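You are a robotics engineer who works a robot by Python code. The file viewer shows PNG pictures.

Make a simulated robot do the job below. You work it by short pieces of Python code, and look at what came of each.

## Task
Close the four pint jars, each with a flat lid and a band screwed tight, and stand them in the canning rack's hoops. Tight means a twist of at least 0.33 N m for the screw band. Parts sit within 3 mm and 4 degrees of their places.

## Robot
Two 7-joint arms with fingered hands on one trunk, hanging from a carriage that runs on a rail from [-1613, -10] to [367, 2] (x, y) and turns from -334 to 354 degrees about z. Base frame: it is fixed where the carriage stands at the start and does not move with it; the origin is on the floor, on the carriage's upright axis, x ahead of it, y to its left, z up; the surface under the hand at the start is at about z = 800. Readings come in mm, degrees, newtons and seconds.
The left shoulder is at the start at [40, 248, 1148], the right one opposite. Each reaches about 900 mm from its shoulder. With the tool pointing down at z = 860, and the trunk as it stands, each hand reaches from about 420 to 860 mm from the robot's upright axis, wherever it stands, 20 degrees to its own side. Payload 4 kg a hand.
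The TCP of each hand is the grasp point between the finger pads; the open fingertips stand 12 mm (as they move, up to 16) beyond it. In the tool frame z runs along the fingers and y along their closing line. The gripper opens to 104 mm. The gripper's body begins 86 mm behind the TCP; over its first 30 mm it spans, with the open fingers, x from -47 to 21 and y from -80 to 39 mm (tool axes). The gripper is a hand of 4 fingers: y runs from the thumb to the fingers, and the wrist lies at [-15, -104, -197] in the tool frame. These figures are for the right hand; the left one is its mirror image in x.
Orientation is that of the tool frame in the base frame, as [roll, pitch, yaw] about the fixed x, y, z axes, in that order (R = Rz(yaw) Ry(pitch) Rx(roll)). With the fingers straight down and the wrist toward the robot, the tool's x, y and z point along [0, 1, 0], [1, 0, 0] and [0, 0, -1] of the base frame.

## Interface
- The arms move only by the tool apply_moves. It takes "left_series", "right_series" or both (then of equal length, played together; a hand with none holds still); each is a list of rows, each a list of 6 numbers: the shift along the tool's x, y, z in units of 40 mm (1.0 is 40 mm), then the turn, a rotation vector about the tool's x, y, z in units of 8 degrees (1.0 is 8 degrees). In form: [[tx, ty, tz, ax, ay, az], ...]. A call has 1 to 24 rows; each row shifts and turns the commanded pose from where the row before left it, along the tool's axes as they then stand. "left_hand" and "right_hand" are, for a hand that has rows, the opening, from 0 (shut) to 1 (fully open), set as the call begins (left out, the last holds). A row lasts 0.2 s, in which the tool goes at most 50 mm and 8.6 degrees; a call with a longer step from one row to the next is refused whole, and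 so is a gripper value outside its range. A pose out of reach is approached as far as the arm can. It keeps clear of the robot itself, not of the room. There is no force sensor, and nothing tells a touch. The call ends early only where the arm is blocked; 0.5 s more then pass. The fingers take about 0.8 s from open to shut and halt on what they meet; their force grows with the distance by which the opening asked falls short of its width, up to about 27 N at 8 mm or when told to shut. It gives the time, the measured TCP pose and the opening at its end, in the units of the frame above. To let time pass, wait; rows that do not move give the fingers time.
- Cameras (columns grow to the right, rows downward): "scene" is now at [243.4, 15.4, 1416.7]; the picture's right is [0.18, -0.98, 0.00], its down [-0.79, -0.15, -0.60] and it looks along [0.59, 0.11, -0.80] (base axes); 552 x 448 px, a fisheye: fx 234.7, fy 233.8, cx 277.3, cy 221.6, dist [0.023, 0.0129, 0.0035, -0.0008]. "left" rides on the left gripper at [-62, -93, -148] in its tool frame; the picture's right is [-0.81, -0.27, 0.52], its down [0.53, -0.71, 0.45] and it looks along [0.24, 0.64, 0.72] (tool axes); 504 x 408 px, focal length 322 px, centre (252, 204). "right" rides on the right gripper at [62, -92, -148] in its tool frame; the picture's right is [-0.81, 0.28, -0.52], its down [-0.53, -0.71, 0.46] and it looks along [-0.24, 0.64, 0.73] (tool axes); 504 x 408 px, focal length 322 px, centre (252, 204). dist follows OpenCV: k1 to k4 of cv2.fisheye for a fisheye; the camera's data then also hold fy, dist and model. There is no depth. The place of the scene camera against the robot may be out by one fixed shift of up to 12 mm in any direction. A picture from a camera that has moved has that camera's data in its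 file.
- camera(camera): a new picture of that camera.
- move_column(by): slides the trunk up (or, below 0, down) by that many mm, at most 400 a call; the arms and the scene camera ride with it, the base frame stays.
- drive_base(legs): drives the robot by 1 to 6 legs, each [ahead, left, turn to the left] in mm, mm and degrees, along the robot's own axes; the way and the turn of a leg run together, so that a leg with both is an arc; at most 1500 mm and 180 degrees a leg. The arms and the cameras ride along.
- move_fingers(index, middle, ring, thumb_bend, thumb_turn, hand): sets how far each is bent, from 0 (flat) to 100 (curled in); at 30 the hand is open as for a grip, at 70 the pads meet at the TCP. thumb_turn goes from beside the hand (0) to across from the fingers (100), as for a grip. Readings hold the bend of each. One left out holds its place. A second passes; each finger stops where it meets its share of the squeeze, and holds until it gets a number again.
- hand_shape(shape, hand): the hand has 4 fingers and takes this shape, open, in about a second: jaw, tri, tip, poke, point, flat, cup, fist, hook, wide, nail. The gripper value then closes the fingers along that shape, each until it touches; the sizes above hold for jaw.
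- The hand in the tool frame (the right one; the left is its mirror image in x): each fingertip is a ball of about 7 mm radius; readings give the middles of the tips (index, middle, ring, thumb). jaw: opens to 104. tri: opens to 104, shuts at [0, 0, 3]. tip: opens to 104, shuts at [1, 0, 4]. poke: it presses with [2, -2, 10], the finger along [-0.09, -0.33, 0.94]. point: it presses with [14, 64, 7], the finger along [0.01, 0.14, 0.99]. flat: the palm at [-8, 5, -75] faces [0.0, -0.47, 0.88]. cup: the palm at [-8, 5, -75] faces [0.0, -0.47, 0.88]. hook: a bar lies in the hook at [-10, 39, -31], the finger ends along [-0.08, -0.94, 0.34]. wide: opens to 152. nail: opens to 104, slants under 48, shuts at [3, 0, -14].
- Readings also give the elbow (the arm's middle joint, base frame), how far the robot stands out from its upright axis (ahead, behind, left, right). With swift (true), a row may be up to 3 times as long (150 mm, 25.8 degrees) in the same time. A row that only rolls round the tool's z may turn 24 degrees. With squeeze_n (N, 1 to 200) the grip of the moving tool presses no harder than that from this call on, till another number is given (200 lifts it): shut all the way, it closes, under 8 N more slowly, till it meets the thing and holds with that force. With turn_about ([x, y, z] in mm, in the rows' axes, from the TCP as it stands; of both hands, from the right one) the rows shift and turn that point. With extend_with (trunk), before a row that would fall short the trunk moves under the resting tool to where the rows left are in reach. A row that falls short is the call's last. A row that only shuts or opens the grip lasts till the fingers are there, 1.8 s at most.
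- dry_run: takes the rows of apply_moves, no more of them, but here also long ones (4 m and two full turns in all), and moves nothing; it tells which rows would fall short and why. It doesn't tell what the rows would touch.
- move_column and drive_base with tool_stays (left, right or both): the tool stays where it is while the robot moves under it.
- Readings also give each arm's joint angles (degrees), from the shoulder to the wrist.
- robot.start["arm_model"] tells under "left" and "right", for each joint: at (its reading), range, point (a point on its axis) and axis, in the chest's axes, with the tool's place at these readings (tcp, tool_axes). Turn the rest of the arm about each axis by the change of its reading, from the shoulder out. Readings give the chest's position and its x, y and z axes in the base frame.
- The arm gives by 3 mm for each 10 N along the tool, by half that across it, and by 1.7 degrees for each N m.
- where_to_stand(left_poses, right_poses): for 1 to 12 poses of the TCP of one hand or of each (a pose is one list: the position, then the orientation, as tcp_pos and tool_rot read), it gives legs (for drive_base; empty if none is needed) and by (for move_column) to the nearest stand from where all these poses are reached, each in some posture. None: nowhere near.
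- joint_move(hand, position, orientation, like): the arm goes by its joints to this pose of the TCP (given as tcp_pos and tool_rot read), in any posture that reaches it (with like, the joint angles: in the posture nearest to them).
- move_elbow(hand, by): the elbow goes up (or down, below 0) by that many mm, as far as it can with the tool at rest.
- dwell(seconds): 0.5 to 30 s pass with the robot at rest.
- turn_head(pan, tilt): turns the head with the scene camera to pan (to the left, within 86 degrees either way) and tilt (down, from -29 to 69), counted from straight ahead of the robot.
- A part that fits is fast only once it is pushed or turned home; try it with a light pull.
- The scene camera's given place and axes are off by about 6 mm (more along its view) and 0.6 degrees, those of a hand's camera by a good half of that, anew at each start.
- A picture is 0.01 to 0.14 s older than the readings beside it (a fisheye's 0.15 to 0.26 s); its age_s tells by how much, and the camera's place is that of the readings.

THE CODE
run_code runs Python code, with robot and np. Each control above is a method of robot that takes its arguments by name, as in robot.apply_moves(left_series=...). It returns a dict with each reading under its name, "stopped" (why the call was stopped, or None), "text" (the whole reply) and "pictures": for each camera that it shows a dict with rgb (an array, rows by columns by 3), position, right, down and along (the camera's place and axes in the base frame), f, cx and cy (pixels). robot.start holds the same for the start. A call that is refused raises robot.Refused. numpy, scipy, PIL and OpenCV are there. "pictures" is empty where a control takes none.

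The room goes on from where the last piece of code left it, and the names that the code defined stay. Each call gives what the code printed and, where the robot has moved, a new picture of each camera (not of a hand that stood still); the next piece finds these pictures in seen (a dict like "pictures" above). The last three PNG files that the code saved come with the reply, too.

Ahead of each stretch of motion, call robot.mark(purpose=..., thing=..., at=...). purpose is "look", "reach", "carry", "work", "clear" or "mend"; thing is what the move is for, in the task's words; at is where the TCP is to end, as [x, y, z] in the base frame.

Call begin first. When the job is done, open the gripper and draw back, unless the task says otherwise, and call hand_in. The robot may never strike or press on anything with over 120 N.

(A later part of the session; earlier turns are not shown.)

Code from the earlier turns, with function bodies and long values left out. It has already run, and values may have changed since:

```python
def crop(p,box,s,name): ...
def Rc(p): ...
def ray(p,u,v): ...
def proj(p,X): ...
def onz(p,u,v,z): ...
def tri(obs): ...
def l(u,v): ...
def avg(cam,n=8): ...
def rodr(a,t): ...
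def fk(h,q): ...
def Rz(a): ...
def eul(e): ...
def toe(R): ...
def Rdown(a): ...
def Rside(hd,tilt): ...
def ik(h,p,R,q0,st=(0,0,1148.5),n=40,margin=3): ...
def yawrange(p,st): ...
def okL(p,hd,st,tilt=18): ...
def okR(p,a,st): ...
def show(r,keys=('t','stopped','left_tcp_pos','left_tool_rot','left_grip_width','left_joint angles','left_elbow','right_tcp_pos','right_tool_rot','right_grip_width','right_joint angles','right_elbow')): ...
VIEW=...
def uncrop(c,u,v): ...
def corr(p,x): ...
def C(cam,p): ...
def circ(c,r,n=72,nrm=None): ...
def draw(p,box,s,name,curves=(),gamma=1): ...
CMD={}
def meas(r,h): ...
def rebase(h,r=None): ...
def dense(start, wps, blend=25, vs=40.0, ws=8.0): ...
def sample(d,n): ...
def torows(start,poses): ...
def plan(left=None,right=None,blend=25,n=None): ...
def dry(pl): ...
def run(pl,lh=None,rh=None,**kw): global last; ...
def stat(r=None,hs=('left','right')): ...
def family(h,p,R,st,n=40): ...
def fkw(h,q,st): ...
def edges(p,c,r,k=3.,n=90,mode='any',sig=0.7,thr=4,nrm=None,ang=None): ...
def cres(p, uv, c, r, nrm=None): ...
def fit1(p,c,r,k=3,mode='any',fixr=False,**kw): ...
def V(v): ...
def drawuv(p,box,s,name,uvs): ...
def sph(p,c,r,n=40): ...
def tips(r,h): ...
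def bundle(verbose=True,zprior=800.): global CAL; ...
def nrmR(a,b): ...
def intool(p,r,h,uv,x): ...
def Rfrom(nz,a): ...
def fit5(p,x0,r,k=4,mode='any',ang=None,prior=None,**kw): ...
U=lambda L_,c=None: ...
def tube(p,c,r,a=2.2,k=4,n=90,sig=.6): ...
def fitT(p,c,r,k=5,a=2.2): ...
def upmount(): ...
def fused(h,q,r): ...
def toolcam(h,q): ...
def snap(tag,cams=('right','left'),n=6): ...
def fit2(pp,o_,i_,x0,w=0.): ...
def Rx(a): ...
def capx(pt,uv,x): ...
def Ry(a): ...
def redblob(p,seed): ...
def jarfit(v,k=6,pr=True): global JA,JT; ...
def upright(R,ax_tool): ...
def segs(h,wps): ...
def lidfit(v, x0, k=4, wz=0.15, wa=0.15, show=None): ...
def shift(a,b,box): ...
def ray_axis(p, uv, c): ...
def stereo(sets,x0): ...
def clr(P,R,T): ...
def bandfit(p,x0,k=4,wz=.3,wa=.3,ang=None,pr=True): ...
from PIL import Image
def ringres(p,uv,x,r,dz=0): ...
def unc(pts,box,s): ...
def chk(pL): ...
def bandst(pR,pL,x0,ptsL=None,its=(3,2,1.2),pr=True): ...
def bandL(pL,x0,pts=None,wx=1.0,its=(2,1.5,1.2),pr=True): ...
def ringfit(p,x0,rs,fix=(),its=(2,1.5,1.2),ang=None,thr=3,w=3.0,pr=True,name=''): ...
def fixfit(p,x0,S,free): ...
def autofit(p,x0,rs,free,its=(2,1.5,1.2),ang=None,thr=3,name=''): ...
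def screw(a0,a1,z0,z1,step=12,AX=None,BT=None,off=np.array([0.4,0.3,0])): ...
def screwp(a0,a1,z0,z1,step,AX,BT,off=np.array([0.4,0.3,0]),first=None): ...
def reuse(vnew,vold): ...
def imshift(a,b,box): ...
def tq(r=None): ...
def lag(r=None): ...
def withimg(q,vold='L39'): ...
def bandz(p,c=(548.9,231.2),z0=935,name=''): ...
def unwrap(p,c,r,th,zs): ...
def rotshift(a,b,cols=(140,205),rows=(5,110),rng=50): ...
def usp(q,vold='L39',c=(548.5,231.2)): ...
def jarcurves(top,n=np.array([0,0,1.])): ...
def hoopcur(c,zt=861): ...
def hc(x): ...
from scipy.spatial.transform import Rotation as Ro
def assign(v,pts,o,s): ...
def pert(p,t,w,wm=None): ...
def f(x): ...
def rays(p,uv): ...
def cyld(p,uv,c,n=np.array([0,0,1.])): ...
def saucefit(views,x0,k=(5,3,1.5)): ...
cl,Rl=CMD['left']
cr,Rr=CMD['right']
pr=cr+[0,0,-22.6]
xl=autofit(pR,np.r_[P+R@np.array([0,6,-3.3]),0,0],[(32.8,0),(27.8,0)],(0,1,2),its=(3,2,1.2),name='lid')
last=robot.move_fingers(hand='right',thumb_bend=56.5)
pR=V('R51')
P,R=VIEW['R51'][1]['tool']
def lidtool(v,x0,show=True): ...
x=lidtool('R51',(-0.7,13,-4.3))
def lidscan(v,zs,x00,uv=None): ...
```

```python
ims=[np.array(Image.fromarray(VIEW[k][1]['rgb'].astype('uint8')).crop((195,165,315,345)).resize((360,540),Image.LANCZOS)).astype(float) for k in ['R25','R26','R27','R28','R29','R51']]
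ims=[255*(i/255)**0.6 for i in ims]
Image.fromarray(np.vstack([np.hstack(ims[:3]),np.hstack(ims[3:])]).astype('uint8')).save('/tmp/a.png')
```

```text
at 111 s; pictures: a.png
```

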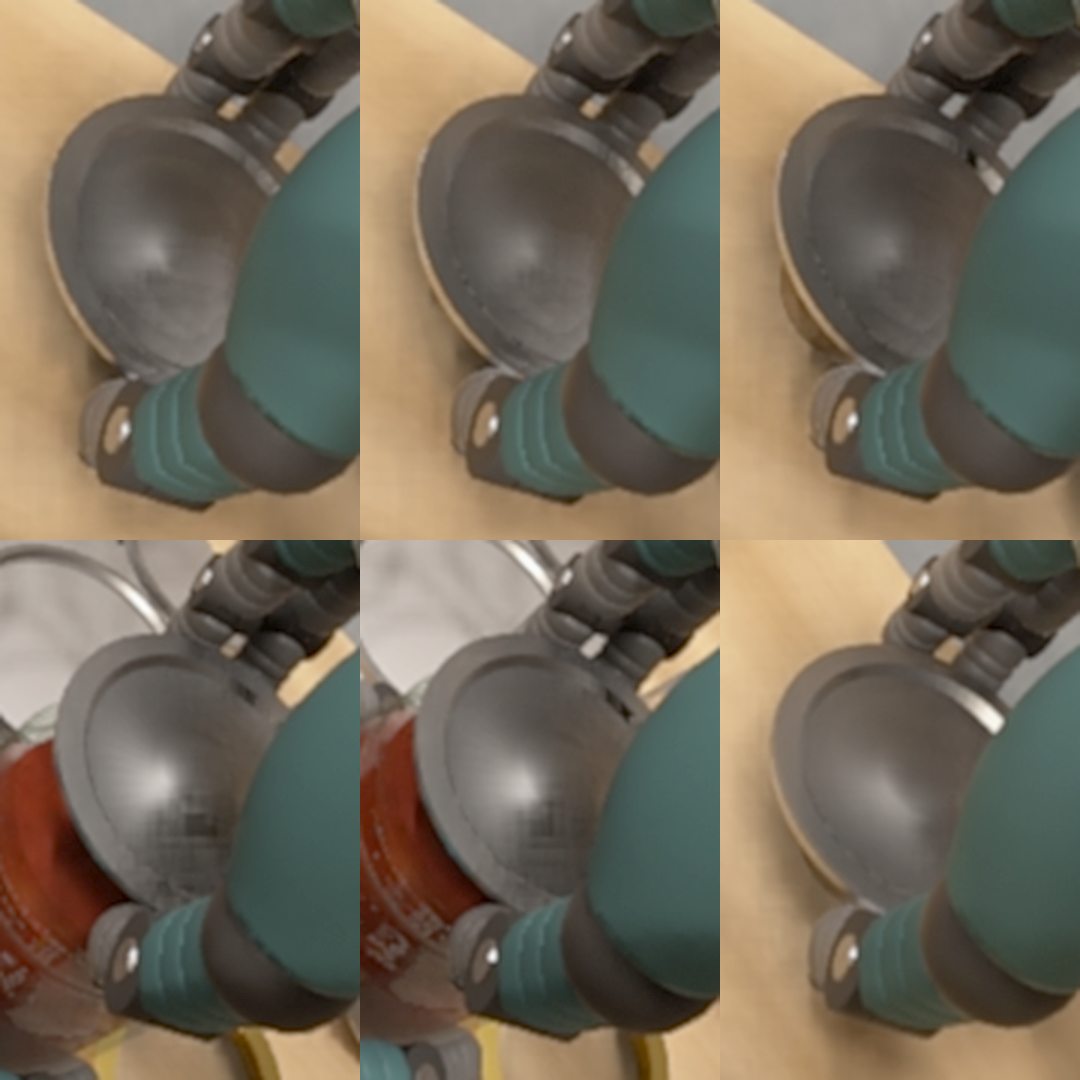

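```python
cr,Rr=CMD['right']
robot.mark(purpose='carry',thing='flat lid to jar 2',at=(cr+[0,0,6]).tolist())
r=run({'right':segs('right',[(cr+[0,0,6],Rr,2)])})
stat(hs=('right',))
snap('52',('right',))
ims=[np.array(Image.fromarray(VIEW[k][1]['rgb'].astype('uint8')).crop((195,165,315,345)).resize((360,540),Image.LANCZOS)).astype(float) for k in ['R27','R51','R52']]
ims=[255*(i/255)**0.6 for i in ims]
Image.fromarray(np.hstack(ims).astype('uint8')).save('/tmp/a.png')
```

```text
t 112.0 stopped None chest [224.2, 1.5, 1226.1]
right pos [782.1  58.  830. ] rot [179.0, 0.1, 119.9] err [-1.2  -0.66 -1.62] [ 0.01 -0.22 -0.1 ] w 61.2
   q [82.4, 53.3, -113.8, 112.3, -149.5, 52.3, -95.9] elbow [675.6, -326.8, 1185.6]
   tips [[8.5, 49.9, 4.1], [-8.9, 50.0, 3.7], [-25.5, -6.3, -56.1], [-0.6, -26.4, 2.1]] bend [37.0, 37.0, 95.0, 51.0, 100.0]
at 112 s; pictures: scene, right, a.png
```

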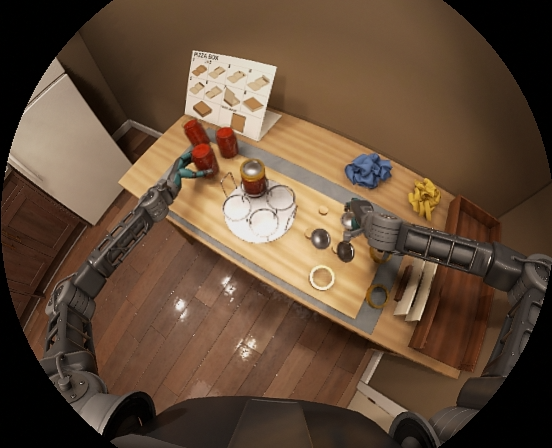

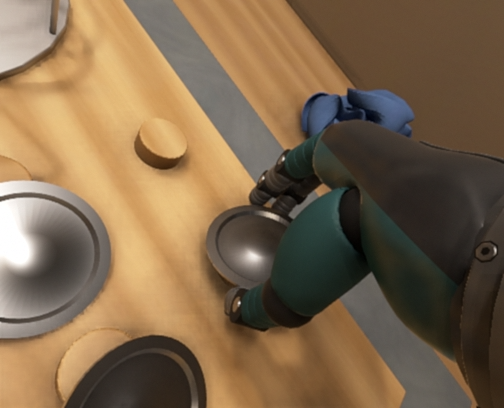

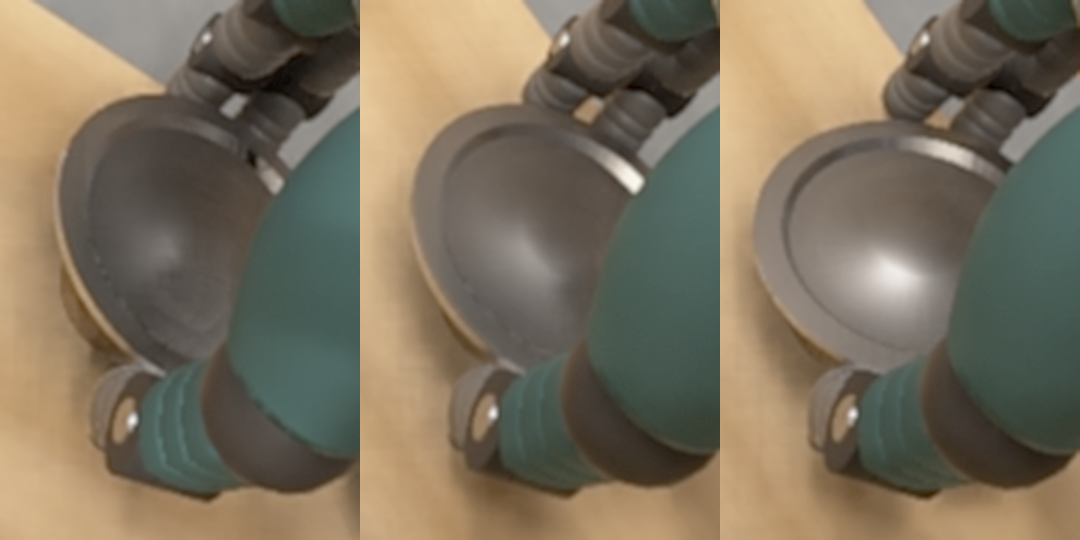

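```python
pR=V('R52'); P,R=VIEW['R52'][1]['tool']
draw(pR,(190,170,320,320),7,'/tmp/a.png',[],gamma=0.6)
```

```text
at 112 s; pictures: a.png
```

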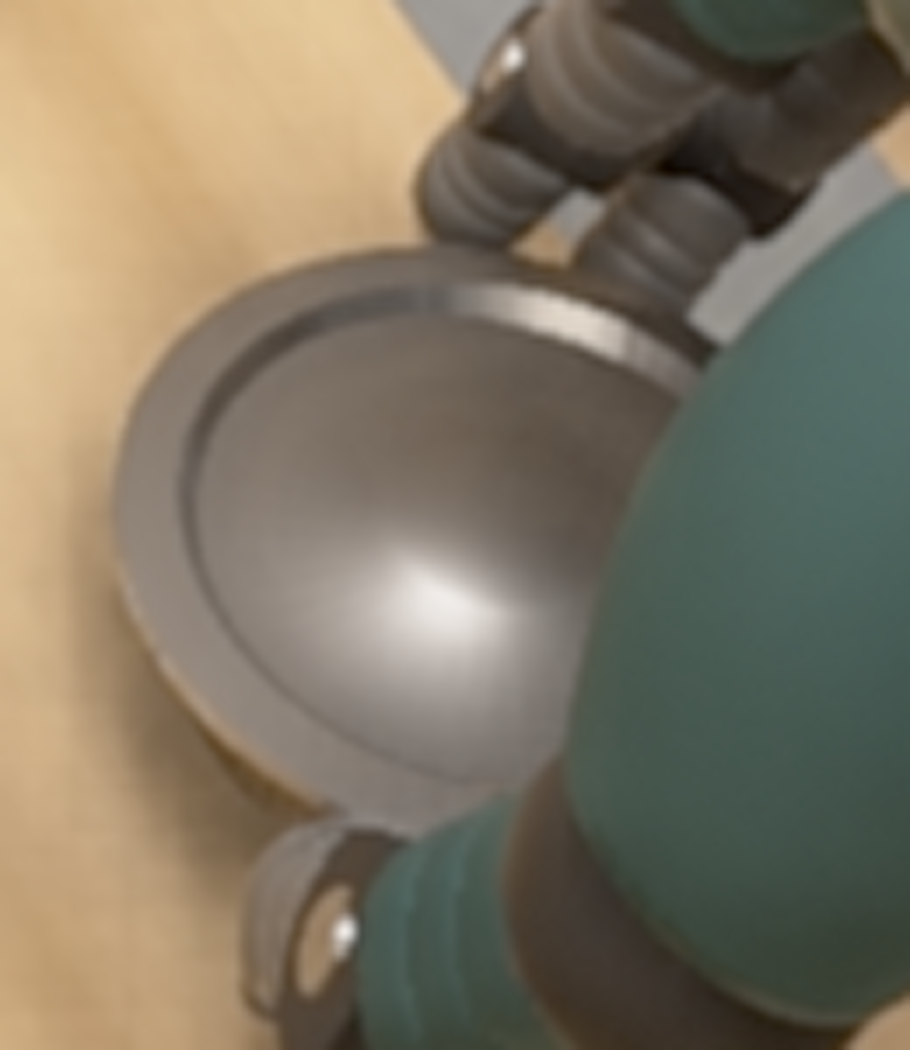

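```python
o_=(190,170)
oo=unc([(715,345),(640,297),(540,260),(430,243),(320,255),(230,297),(160,365),(120,445),(114,530),(135,610),(185,690),(250,755),(320,802)],o_,7)
ii=unc([(690,378),(620,328),(530,293),(430,281),(330,292),(250,337),(198,405),(180,490)],o_,7)
for z in (-6,-4,-2,0):
    y=np.r_[P+R@np.array([-2,12,z]),0,0]; n0=R@np.array([0.4,0.05,-1]); y[3]=-np.degrees(n0[1]); y[4]=np.degrees(n0[0])
    y,fun=fixfit(pR,y,[(oo,32.8,0),(ii,27.8,0)],(0,1,3,4))
    nt=R.T@nrmR(y[3],y[4])[:,2]
    print(np.round(R.T@(y[:3]-P),1),np.round(y,1),'n',np.round(np.degrees(np.arcsin(nt[:2])),1),np.round(np.std(fun),2))
print('stand in tool',R.T@(np.array([789,61.3,825.8])-P))
```

```text
[ 0.5  9.9 -6. ] [790.6  63.3 836.8 -20.9  -4.1] n [20.1  7.7] 0.39
[ 0.1 11.3 -4. ] [792.1  63.7 834.8 -21.1  -5. ] n [20.8  7.1] 0.36
[-0.3 12.7 -2. ] [793.5  64.  832.8 -21.2  -5.9] n [21.3  6.3] 0.34
[-0.7 14.1  0. ] [795.   64.3 830.8 -21.3  -6.8] n [21.8  5.6] 0.33
stand in tool [-0.37  7.28  4.87]
at 112 s; pictures: none, as the robot has not moved
```

```python
cr,Rr=CMD['right']
robot.mark(purpose='mend',thing='flat lid, tilted in the fingers',at=(cr+[0,0,-7.2]).tolist())
r=run({'right':segs('right',[(cr+[0,0,-7.2],Rr,3)])})
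stat(hs=('right',))
snap('53',('right',))
last=robot.move_fingers(hand='right',thumb_bend=53.5)
stat(last,hs=('right',))
snap('54',('right',))
def strip(keys,box=(195,165,315,345),s=3,name='/tmp/b.png'):
    ims=[np.array(Image.fromarray(VIEW[k][1]['rgb'].astype('uint8')).crop(box).resize(((box[2]-box[0])*s,(box[3]-box[1])*s),Image.LANCZOS)).astype(float) for k in keys]
    Image.fromarray(np.hstack([255*(i/255)**0.6 for i in ims]).astype('uint8')).save(name)
strip(['R25','R53','R54'])
pR=V('R54'); P,R=VIEW['R54'][1]['tool']
xl=autofit(pR,np.r_[P+R@np.array([0,11,-4.8]),0,0],[(32.8,0),(27.8,0)],(0,1),its=(3,2,1.2),name='lid'); print(R.T@(xl[:3]-P))
xl=autofit(pR,xl,[(32.8,0),(27.8,0)],(0,1,2),its=(1.2,1.),name='lid'); print(R.T@(xl[:3]-P))
draw(pR,(160,150,330,360),5,'/tmp/a.png',[circ(xl[:3],32.8),circ(xl[:3],27.8)],gamma=0.6)
```

```text
t 113.0 stopped None chest [224.2, 1.6, 1226.1]
right pos [782.7  58.3 823.3] rot [179.1, 0.0, 119.9] err [-0.6  -0.36 -1.12] [ 0.05 -0.09 -0.1 ] w 61.2
   q [81.6, 52.9, -113.9, 111.6, -150.3, 51.9, -95.3] elbow [671.8, -321.0, 1179.3]
   tips [[8.5, 49.9, 4.1], [-8.9, 50.0, 3.7], [-25.5, -6.3, -56.1], [-0.6, -26.4, 2.1]] bend [37.0, 37.0, 95.0, 51.0, 100.0]
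t 114.0 stopped None chest [224.2, 1.6, 1226.1]
right pos [783.   58.3 823. ] rot [179.1, 0.1, 119.9] err [-0.3  -0.36 -1.42] [-0.04 -0.14 -0.1 ] w 64.7
   q [81.6, 52.9, -113.9, 111.5, -150.3, 51.9, -95.4] elbow [672.5, -319.0, 1180.6]
   tips [[8.5, 49.9, 4.1], [-8.9, 50.0, 3.7], [-25.5, -6.3, -56.1], [-0.1, -30.5, 2.7]] bend [37.0, 37.0, 95.0, 50.0, 100.0]
lid [792.68  63.31 828.21   0.     0.  ] inl 111 of 120
[-0.11 10.96 -4.8 ]
lid [792.97  63.39 827.88   0.     0.  ] inl 115 of 120
[-0.19 11.24 -4.46]
at 114 s; pictures: scene, right, left, b.png, a.png
```

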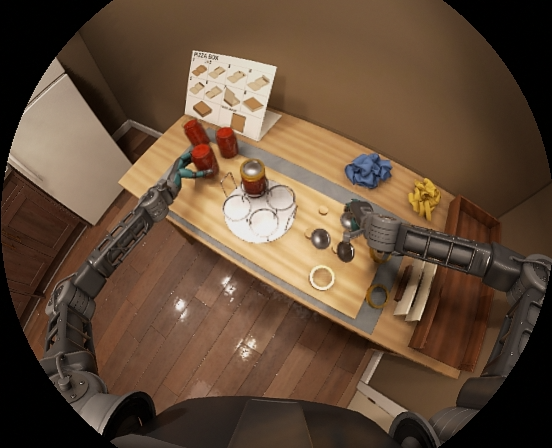

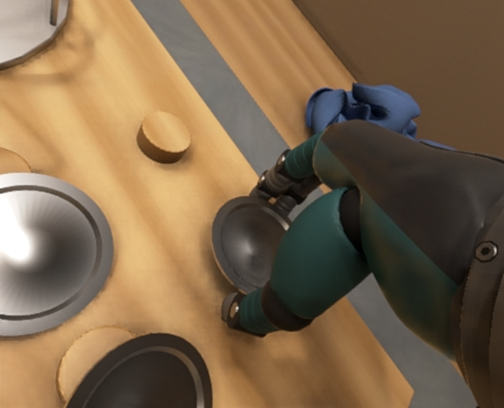

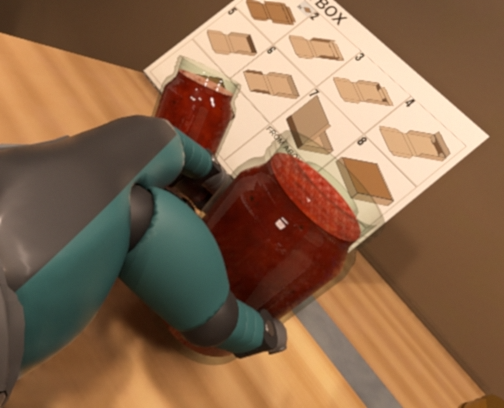

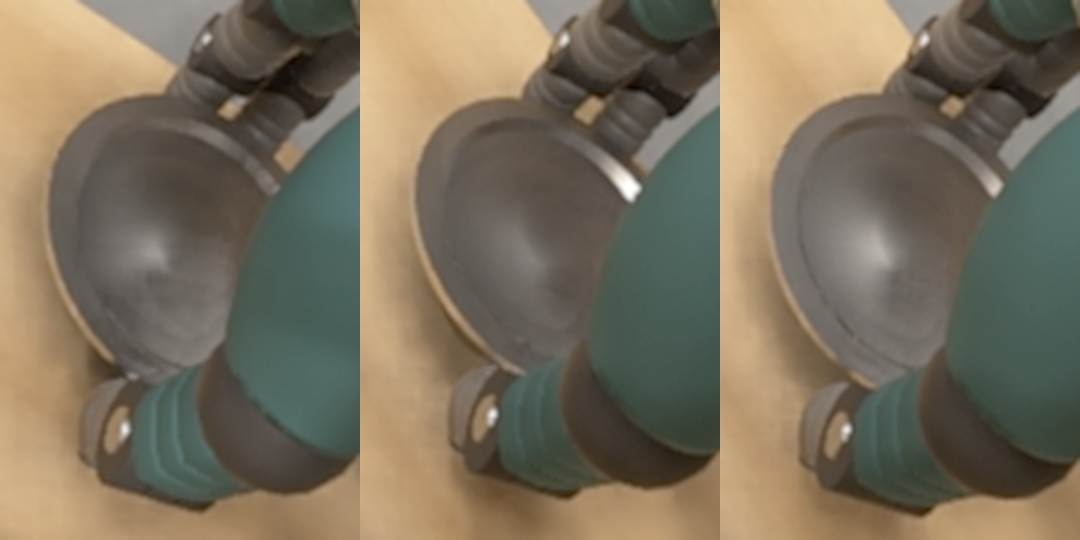

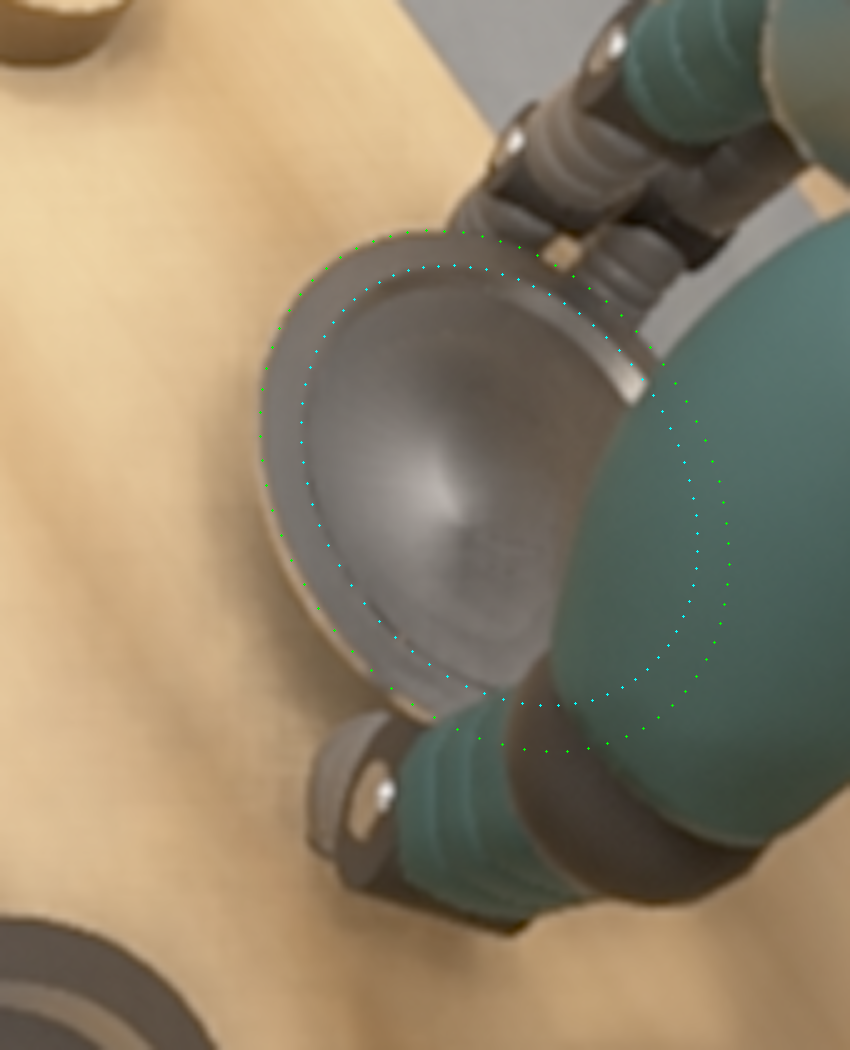

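```python
cr,Rr=CMD['right']
d=Rr@np.array([-0.3,-7.0,0]); d[2]=0
robot.mark(purpose='mend',thing='flat lid, seat it against both fingers',at=(cr+d).tolist())
r=run({'right':segs('right',[(cr+d,Rr,3)])})
stat(hs=('right',))
snap('55',('right',))
def lidflat(v,x0):
    p=V(v); P,R=VIEW[v][1]['tool']
    xl=autofit(p,np.r_[P+R@np.array(x0,float),0,0],[(32.8,0),(27.8,0)],(0,1),its=(3,2,1.2),name='lid'); a_=R.T@(xl[:3]-P)
    x2=autofit(p,xl,[(32.8,0),(27.8,0)],(0,1,2),its=(1.2,1.),name='lid'); print(np.round(a_,2),np.round(R.T@(x2[:3]-P),2)); return x2
lidflat('R55',(0,11.5,-4.6))
last=robot.move_fingers(hand='right',thumb_bend=56.5)
stat(last,hs=('right',))
snap('56',('right',))
strip(['R26','R55','R56'])
```

```text
t 115.0 stopped None chest [224.2, 1.6, 1226.1]
right pos [777.4  54.2 822.9] rot [179.0, 0.1, 119.9] err [ 0.01 -0.7  -1.52] [ 0.01 -0.22 -0.1 ] w 64.7
   q [81.3, 53.6, -114.0, 112.8, -151.2, 52.5, -94.8] elbow [673.6, -323.8, 1182.6]
   tips [[8.5, 49.9, 4.1], [-8.9, 50.0, 3.7], [-25.5, -6.3, -56.1], [-0.1, -30.5, 2.7]] bend [37.0, 37.0, 95.0, 50.0, 100.0]
lid [788.14  58.99 828.22   0.     0.  ] inl 104 of 115
lid [788.3   59.03 828.02   0.     0.  ] inl 105 of 116
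[-1.59 12.2  -4.59] [-1.63 12.36 -4.39]
t 116.1 stopped None chest [224.2, 1.6, 1226.1]
right pos [777.5  54.1 822.8] rot [179.1, 0.1, 119.9] err [ 0.11 -0.8  -1.62] [-0.04 -0.14 -0.1 ] w 61.7
   q [81.3, 53.6, -114.0, 112.8, -151.2, 52.4, -94.8] elbow [673.6, -323.8, 1182.6]
   tips [[9.0, 50.3, 3.4], [-8.9, 50.0, 3.7], [-25.5, -6.3, -56.1], [-0.4, -26.6, 2.3]] bend [37.0, 37.0, 95.0, 50.0, 100.0]
at 116 s; pictures: scene, right, b.png
```

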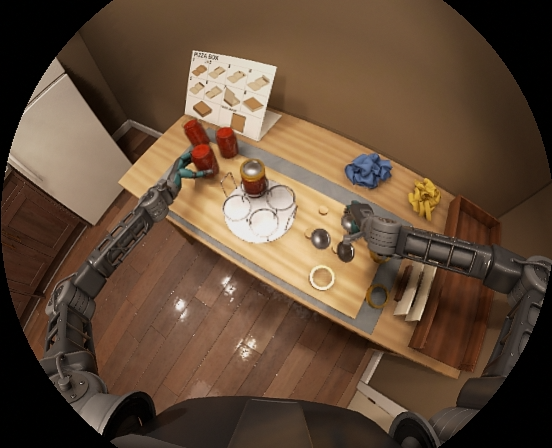

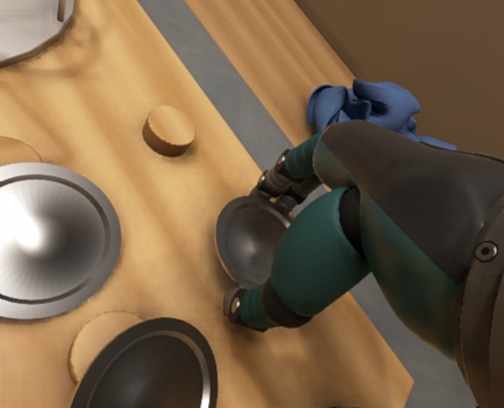

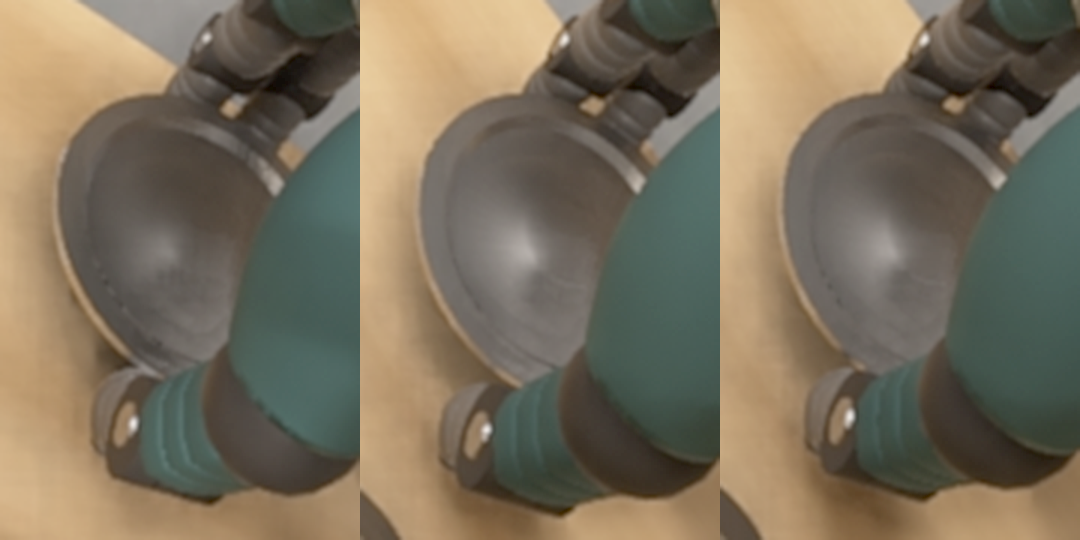

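```python
def lidtilt(v,x0,zs):
    p=V(v); P,R=VIEW[v][1]['tool']
    x=np.r_[P+R@np.array(x0,float),0,0]
    x=autofit(p,x,[(32.8,0),(27.8,0)],(0,1,3,4),its=(2,1.5,1.2),name='lid')
    return lidscan(v,zs,x)
for v in ('R26','R55','R56'):
    print(v); lidtilt(v,(-1.5,12.5,-4.6),(-4.5,-5.5))
```

```text
R26
lid [791.19 152.71 828.45  -0.8    3.04] inl 83 of 98
[-0.9 12.8 -4.5] n [0.8 4. ] cost 53.7 82
[-0.7 12.  -5.5] n [0.8 4.4] cost 50.9 82
R55
lid [788.14  59.01 828.23  -0.19   0.12] inl 105 of 116
[-1.6 12.3 -4.5] n [0.1 1.1] cost 68.8 96
[-1.3 11.6 -5.5] n [0.2 1.6] cost 65.4 98
R56
lid [789.04  59.09 828.11  -0.63   0.53] inl 81 of 101
[-1.9 13.1 -4.5] n [0.3 1.7] cost 67.1 79
[-1.6 12.4 -5.5] n [0.3 2.1] cost 66.6 79
at 116 s; pictures: none, as the robot has not moved
```

```python
last=robot.move_fingers(hand='right',thumb_bend=57.2)
stat(last,hs=('right',))
snap('57',('right',))
lidtilt('R57',(-1.5,12.5,-4.6),(-4.5,-5.5))
cr,Rr=CMD['right']
robot.mark(purpose='carry',thing='flat lid to jar 2',at=(cr+[0,0,7]).tolist())
r=run({'right':segs('right',[(cr+[0,0,7],Rr,2)])})
stat(hs=('right',))
snap('58',('right',))
lidtilt('R58',(-1.5,12.5,-4.6),(-4.5,-5.5))
strip(['R27','R57','R58'])
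```

```text
t 117.5 stopped None chest [224.2, 1.6, 1226.1]
right pos [777.5  54.1 822.8] rot [179.1, 0.1, 119.9] err [ 0.11 -0.8  -1.62] [-0.04 -0.14 -0.1 ] w 56.2
   q [81.3, 53.6, -114.0, 112.8, -151.2, 52.4, -94.8] elbow [673.6, -323.8, 1182.6]
   tips [[9.0, 50.3, 3.4], [-8.9, 50.0, 3.7], [-25.5, -6.3, -56.1], [1.7, -20.6, 2.4]] bend [37.0, 37.0, 95.0, 57.0, 100.0]
lid [788.86  59.82 828.11   0.53   2.29] inl 45 of 71
[-1.2 13.4 -4.5] n [-1.5  2.7] cost 69.2 43
[-0.9 12.6 -5.5] n [-1.5  3.1] cost 67.7 43
t 118.6 stopped None chest [224.2, 1.6, 1226.1]
right pos [777.7  53.5 830.5] rot [179.1, 0.1, 119.9] err [ 0.31 -1.4  -0.92] [-0.04 -0.14 -0.1 ] w 56.3
   q [82.0, 54.1, -113.7, 113.6, -150.4, 52.9, -95.4] elbow [670.9, -324.5, 1185.1]
   tips [[9.0, 50.3, 3.4], [-8.9, 50.0, 3.7], [-25.5, -6.3, -56.1], [1.7, -20.6, 2.4]] bend [37.0, 37.0, 95.0, 58.0, 100.0]
lid [788.66  58.58 835.08   6.04   3.74] inl 53 of 81
[-1.8 12.4 -4.5] n [-7.7  1.1] cost 94.3 47
[-1.6 11.6 -5.5] n [-7.7  1.5] cost 94.2 49
at 119 s; pictures: scene, right, b.png
```

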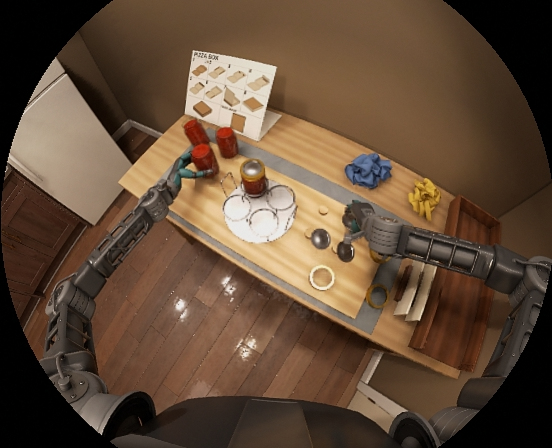

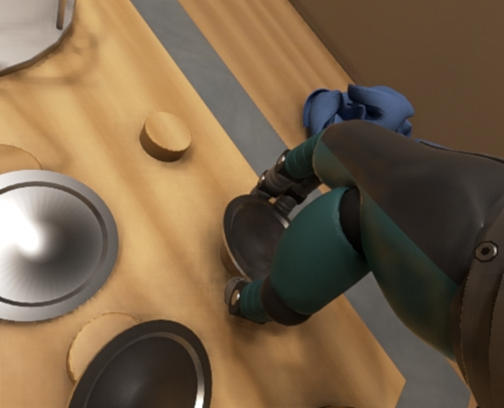

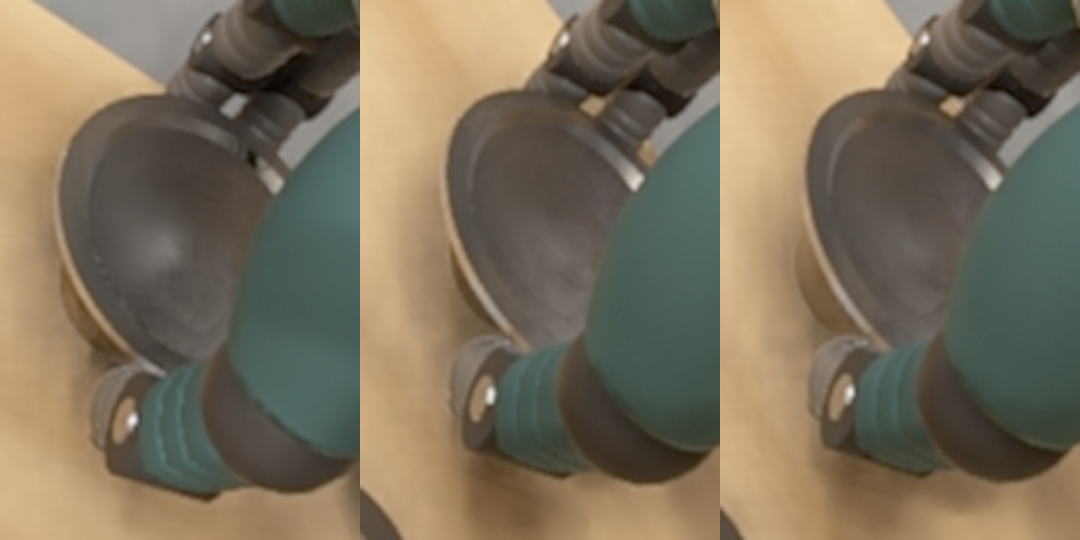

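```python
pR=V('R58'); P,R=VIEW['R58'][1]['tool']
draw(pR,(200,170,320,310),8,'/tmp/a.png',[],gamma=0.5)
```

```text
at 119 s; pictures: a.png
```

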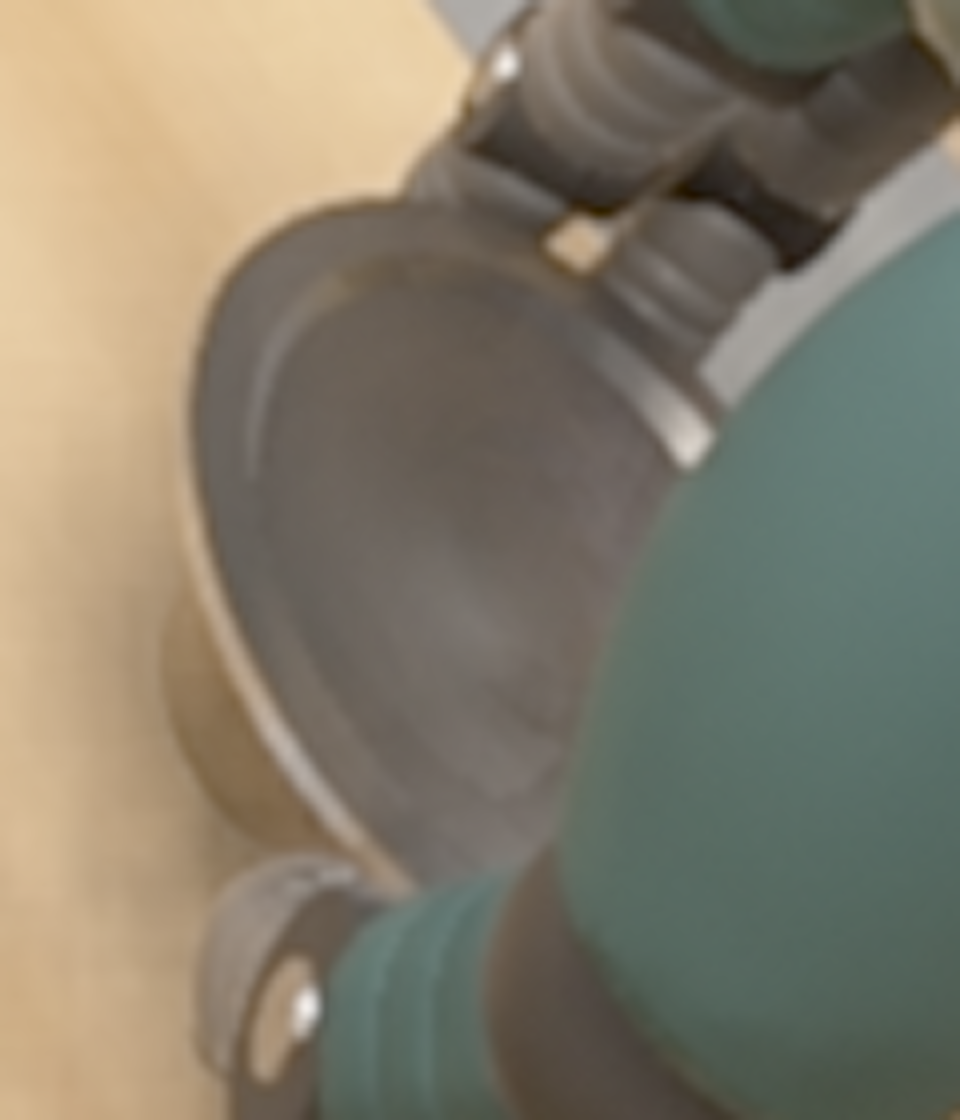

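```python
o_=(200,170)
oo=unc([(722,405),(695,372),(590,280),(540,248),(400,201),(340,199),(280,222),(225,280),(196,360),(192,450),(208,540),(245,640),(300,740),(360,825),(418,888)],o_,8)
ii=unc([(712,432),(660,378),(590,318),(440,252),(360,255),(295,298),(256,370),(245,460)],o_,8)
fits=[]
for z in (-10,-8,-6,-4):
    y=np.r_[P+R@np.array([-2,12,z]),0,0]; n0=R@np.array([-0.1,0.15,-1]); y[3]=-np.degrees(n0[1]); y[4]=np.degrees(n0[0])
    y,fun=fixfit(pR,y,[(oo,32.8,0),(ii,27.8,0)],(0,1,3,4))
    nt=R.T@nrmR(y[3],y[4])[:,2]
    print(np.round(R.T@(y[:3]-P),1),np.round(y,1),'n',np.round(np.degrees(np.arcsin(nt[:2])),1),np.round(np.std(fun),2)); fits.append(y)
print('stand in tool',R.T@(np.array([789,61.3,825.8])-P))
```

```text
[ -1.8  11.8 -10. ] [788.2  58.2 840.5   0.   11.4] n [-5.6 10.8] 0.34
[-2.3 13.5 -8. ] [789.9  58.6 838.5   0.1  10.9] n [-5.4 10.3] 0.36
[-2.8 15.2 -5.9] [791.7  59.  836.5   0.1  10.4] n [-5.2  9.9] 0.41
[-3.4 16.8 -3.9] [793.5  59.4 834.5   0.2   9.8] n [-5.   9.4] 0.47
stand in tool [ 0.47 13.78  4.71]
at 119 s; pictures: none, as the robot has not moved
```

```python
last=robot.dwell(seconds=2)
stat(last,hs=('right',))
snap('59',('right',))
strip(['R57','R58','R59'],box=(205,170,305,310),s=4)
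for a_,b_ in (('R57','R58'),('R58','R59')):
    print(imshift(VIEW[a_][1],VIEW[b_][1],(216,192,248,240)))
```

```text
t 120.6 stopped None chest [224.2, 1.6, 1226.1]
right pos [777.6  53.6 830.5] rot [179.1, 0.1, 119.9] err [ 0.21 -1.3  -0.92] [-0.04 -0.14 -0.1 ] w 56.3
   q [82.0, 54.0, -113.8, 113.6, -150.4, 52.9, -95.4] elbow [670.9, -324.5, 1185.1]
   tips [[9.0, 50.3, 3.4], [-8.9, 50.0, 3.7], [-25.5, -6.3, -56.1], [1.7, -20.6, 2.4]] bend [37.0, 37.0, 95.0, 58.0, 100.0]
[-0.13 -0.1 ]
[-0.13 -0.01]
at 121 s; pictures: scene, b.png
```

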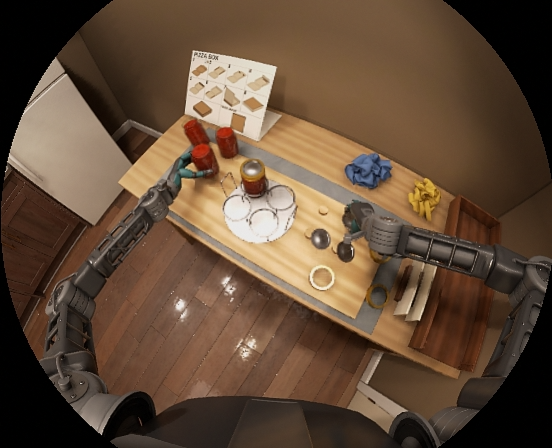

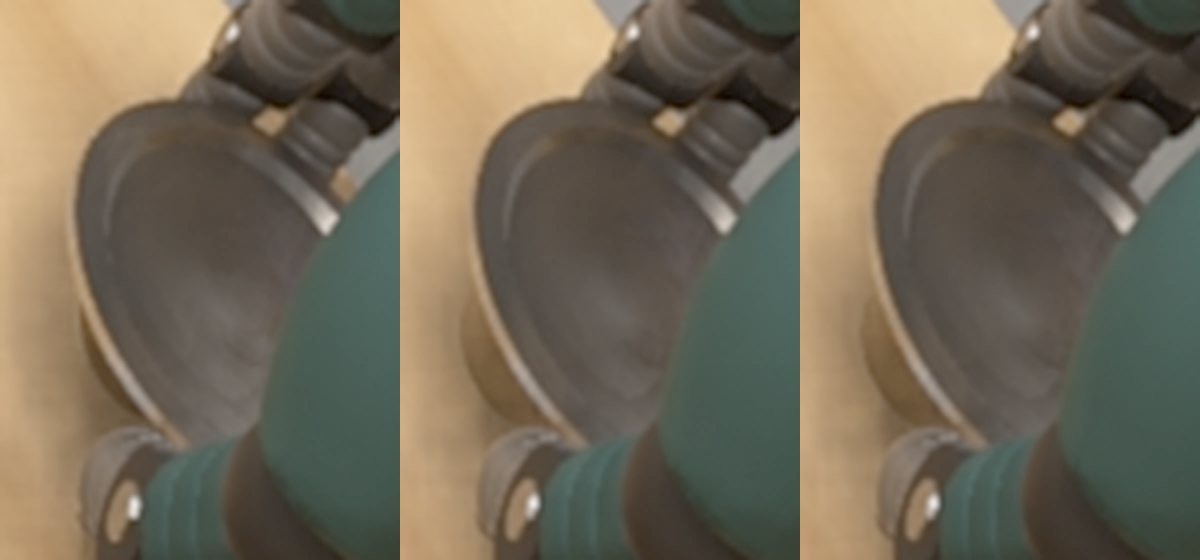

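```python
cl,Rl=CMD['left']; cr,Rr=CMD['right']
Wc=np.array([549.,230.])
dj=np.array([706.2,552.6])-np.array([702.47,551.65])   # jar axis from commanded TCP
print(cl,dj)
RC=Rdown(25)@Ry(-5.5)
pl=plan(left=[(np.array([600,558,cl[2]]),Rl),(np.array([532,500,cl[2]]),Rl),(np.array([530,290,cl[2]]),Rl),(np.r_[Wc-dj,cl[2]-30],Rl,1.5)],
        right=[(cr+[0,0,35],Rr@Ry(-4),1.6),(np.array([700,120,950.]),RC),(np.array([590,195,985.]),RC,1.3)],blend=35,n=18)
print(len(pl['left']),dry(pl))
print([np.round(p).tolist() for p,_ in pl['left']])
print([np.round(p).tolist() for p,_ in pl['right']])
```

```text
[702.47 551.65 901.7 ] [3.73 0.95]
18 every row is in reach
left fingertips at the last pose, as now bent (base frame): [[572.0, 264.0, 875.0], [568.0, 268.0, 859.0], [560.0, 271.0, 845.0], [527.0, 192.0, 869.0]]
right fingertips at the last pose, as now bent (base frame): [[632.0, 224.0, 979.0], [640.0, 207.0, 981.0], [592.0, 174.0, 1042.0], [571.0, 188.0, 982.0]]
[[680.0, 553.0, 902.0], [656.0, 555.0, 902.0], [630.0, 556.0, 902.0], [604.0, 554.0, 902.0], [580.0, 540.0, 902.0], [557.0, 521.0, 902.0], [538.0, 499.0, 902.0], [532.0, 470.0, 902.0], [531.0, 439.0, 902.0], [531.0, 407.0, 902.0], [531.0, 376.0, 902.0], [531.0, 345.0, 902.0], [530.0, 315.0, 902.0], [531.0, 290.0, 899.0], [535.0, 272.0, 893.0], [538.0, 256.0, 885.0], [542.0, 242.0, 878.0], [545.0, 229.0, 872.0]]
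[[777.0, 55.0, 841.0], [777.0, 55.0, 852.0], [774.0, 58.0, 864.0], [767.0, 64.0, 877.0], [755.0, 74.0, 890.0], [742.0, 84.0, 904.0], [729.0, 95.0, 918.0], [716.0, 107.0, 933.0], [702.0, 118.0, 945.0], [688.0, 128.0, 953.0], [675.0, 137.0, 958.0], [661.0, 147.0, 962.0], [648.0, 156.0, 967.0], [635.0, 165.0, 971.0], [622.0, 173.0, 975.0], [611.0, 181.0, 978.0], [600.0, 188.0, 982.0], [590.0, 195.0, 985.0]]
at 121 s; pictures: scene
```

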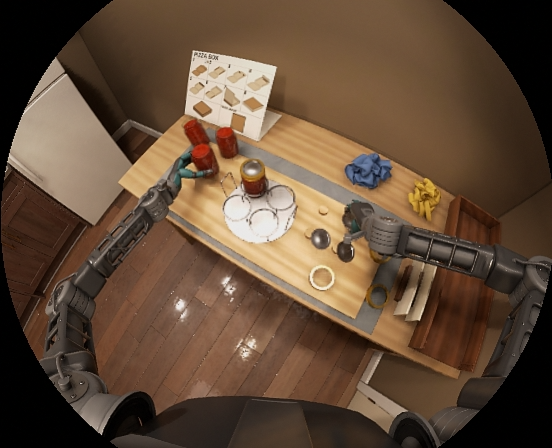

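```python
robot.mark(purpose='carry',thing='jar 2 (left hand) and its flat lid (right hand) to the closing spot',at=[590,195,985])
r=run(pl)
stat()
snap('60')
jf=jarfit('L60')
print(jf)
strip(['R59','R60'],box=(205,170,305,310),s=4)
```

```text
t 124.7 stopped None chest [223.8, 2.4, 1224.8]
left pos [547.1 229.  872.2] rot [178.8, 71.8, 149.0] err [ 1.83 -0.05  0.5 ] [ 0.42 -0.02  0.14] w 64.1
   q [-30.7, 22.1, -27.2, 127.1, -44.5, -21.2, 128.3] elbow [-19.3, 278.7, 949.0]
   tips [[-4.9, 43.4, 3.9], [10.8, 44.3, 3.7], [28.6, 43.4, 0.0], [0.8, -42.4, 1.8]] bend [42.0, 41.0, 43.0, 50.0, 100.0]
right pos [589.9 193.9 983.7] rot [-179.9, 5.5, 115.0] err [-0.1 -1.1 -1.3] [-0.04  0.09 -0.01] w 56.2
   q [93.5, 20.1, -100.0, 122.8, -126.4, 95.4, -76.3] elbow [692.3, -131.9, 1239.8]
   tips [[9.0, 50.3, 3.4], [-8.9, 50.0, 3.7], [-25.5, -6.3, -56.1], [1.7, -20.6, 2.4]] bend [37.0, 37.0, 95.0, 58.0, 100.0]
L60 sauce tool [-53.65   1.63 -15.99] axis [-53.79   0.12 -19.73] n 59 /60 | world [548.57 229.65 927.38] tilt deg [-1.88  0.8 ]
(array([548.57, 229.65, 927.38]), array([-0.03,  0.01,  1.  ]))
at 125 s; pictures: scene, right, left, b.png
```

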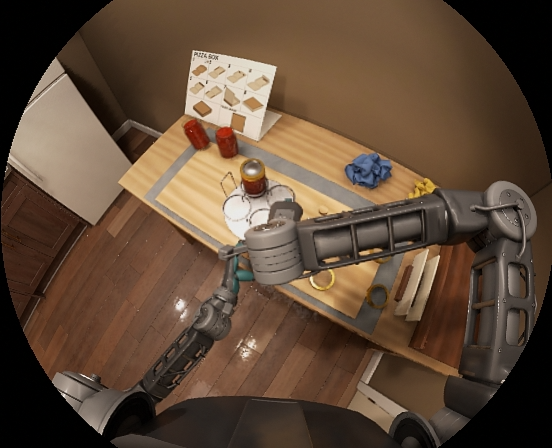

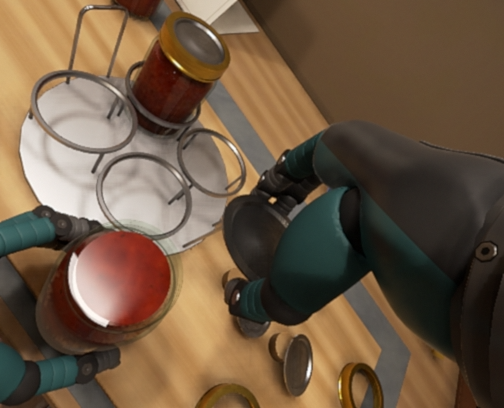

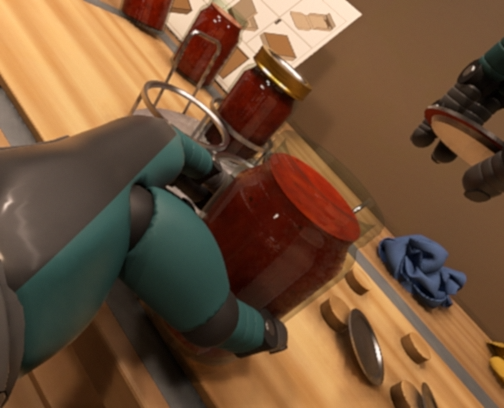

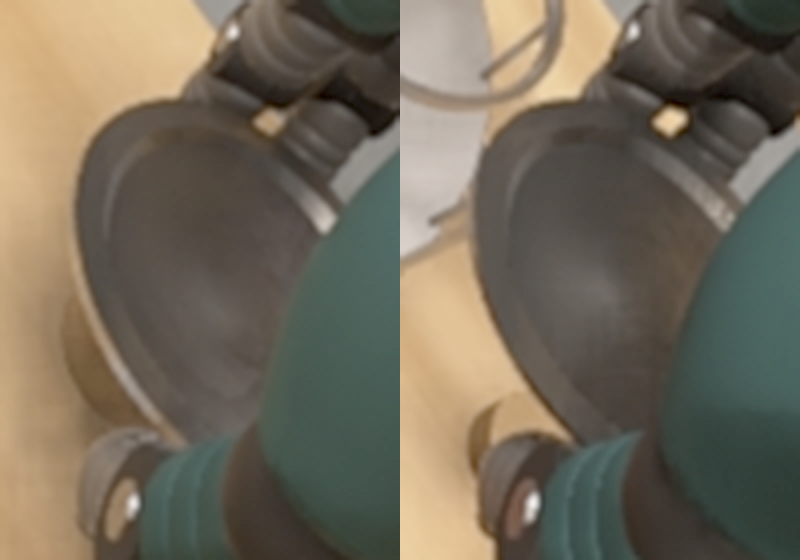

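```python
cl,Rl=CMD['left']; cr,Rr=CMD['right']
def levelcmd(jf,cl,Rl,target):
    c,n=jf; w=np.cross(n/np.linalg.norm(n),[0,0,1.]); Q=Ro.from_rotvec(w).as_matrix()
    return np.array(target)+Q@(cl-c),Q@Rl
pl1,Rl1=levelcmd(jf,cl,Rl,[549,230,918.3])
print(pl1,toe(Rl1))
RC=Rdown(25)@Ry(-4)@Rx(1.0)
LT=np.array([-2.2,13,-8.6])
pr=np.array([549,230,963.])-RC@LT
robot.mark(purpose='carry',thing='jar 2 down on the board, its flat lid over it',at=pr.tolist())
r=run({'left':segs('left',[(pl1+[0,0,4],Rl1,2),(pl1,Rl1,2),(pl1,Rl1,2)]),'right':segs('right',[(pr+[14,-12,18],RC,3),(pr+[2,-2,5],RC,2),(pr,RC,1)])})
stat()
snap('61')
jf=jarfit('L61')
Image.fromarray(V('L61')['rgb'].astype('uint8')).crop((230,60,470,300)).resize((960,960),Image.LANCZOS).save('/tmp/a.png')
```

```text
[543.87 230.18 862.76] [-179.28   69.97  150.68]
t 126.2 stopped None chest [223.8, 2.2, 1224.9]
left pos [545.6 229.7 862.4] rot [179.4, 70.2, 149.4] err [ 1.73 -0.48 -0.36] [ 0.27 -0.42 -0.04] w 64.1
   q [-30.2, 23.2, -27.6, 126.8, -43.4, -22.7, 127.2] elbow [-18.8, 282.2, 949.9]
   tips [[-4.9, 43.4, 3.9], [11.5, 43.8, 4.1], [28.1, 42.8, -0.1], [0.3, -42.0, 3.2]] bend [42.0, 42.0, 43.0, 50.0, 99.0]
right pos [536.8 226.1 952.8] rot [-178.7, 4.2, 115.1] err [ 0.4  0.2 -1.7] [-0.31  0.19  0.08] w 56.2
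   q [89.6, 10.0, -101.5, 118.8, -128.0, 97.0, -69.3] elbow [675.0, -79.7, 1219.0]
   tips [[9.0, 50.3, 3.4], [-8.9, 50.0, 3.7], [-25.5, -6.3, -56.1], [1.7, -20.6, 2.4]] bend [37.0, 37.0, 95.0, 58.0, 100.0]
L61 sauce tool [-51.38  15.05  -4.08] axis [-54.13  -1.03 -18.74] n 22 /60 | world [564.67 236.87 912.61] tilt deg [ 0.06 -1.49]
at 126 s; pictures: scene, right, left, a.png
```

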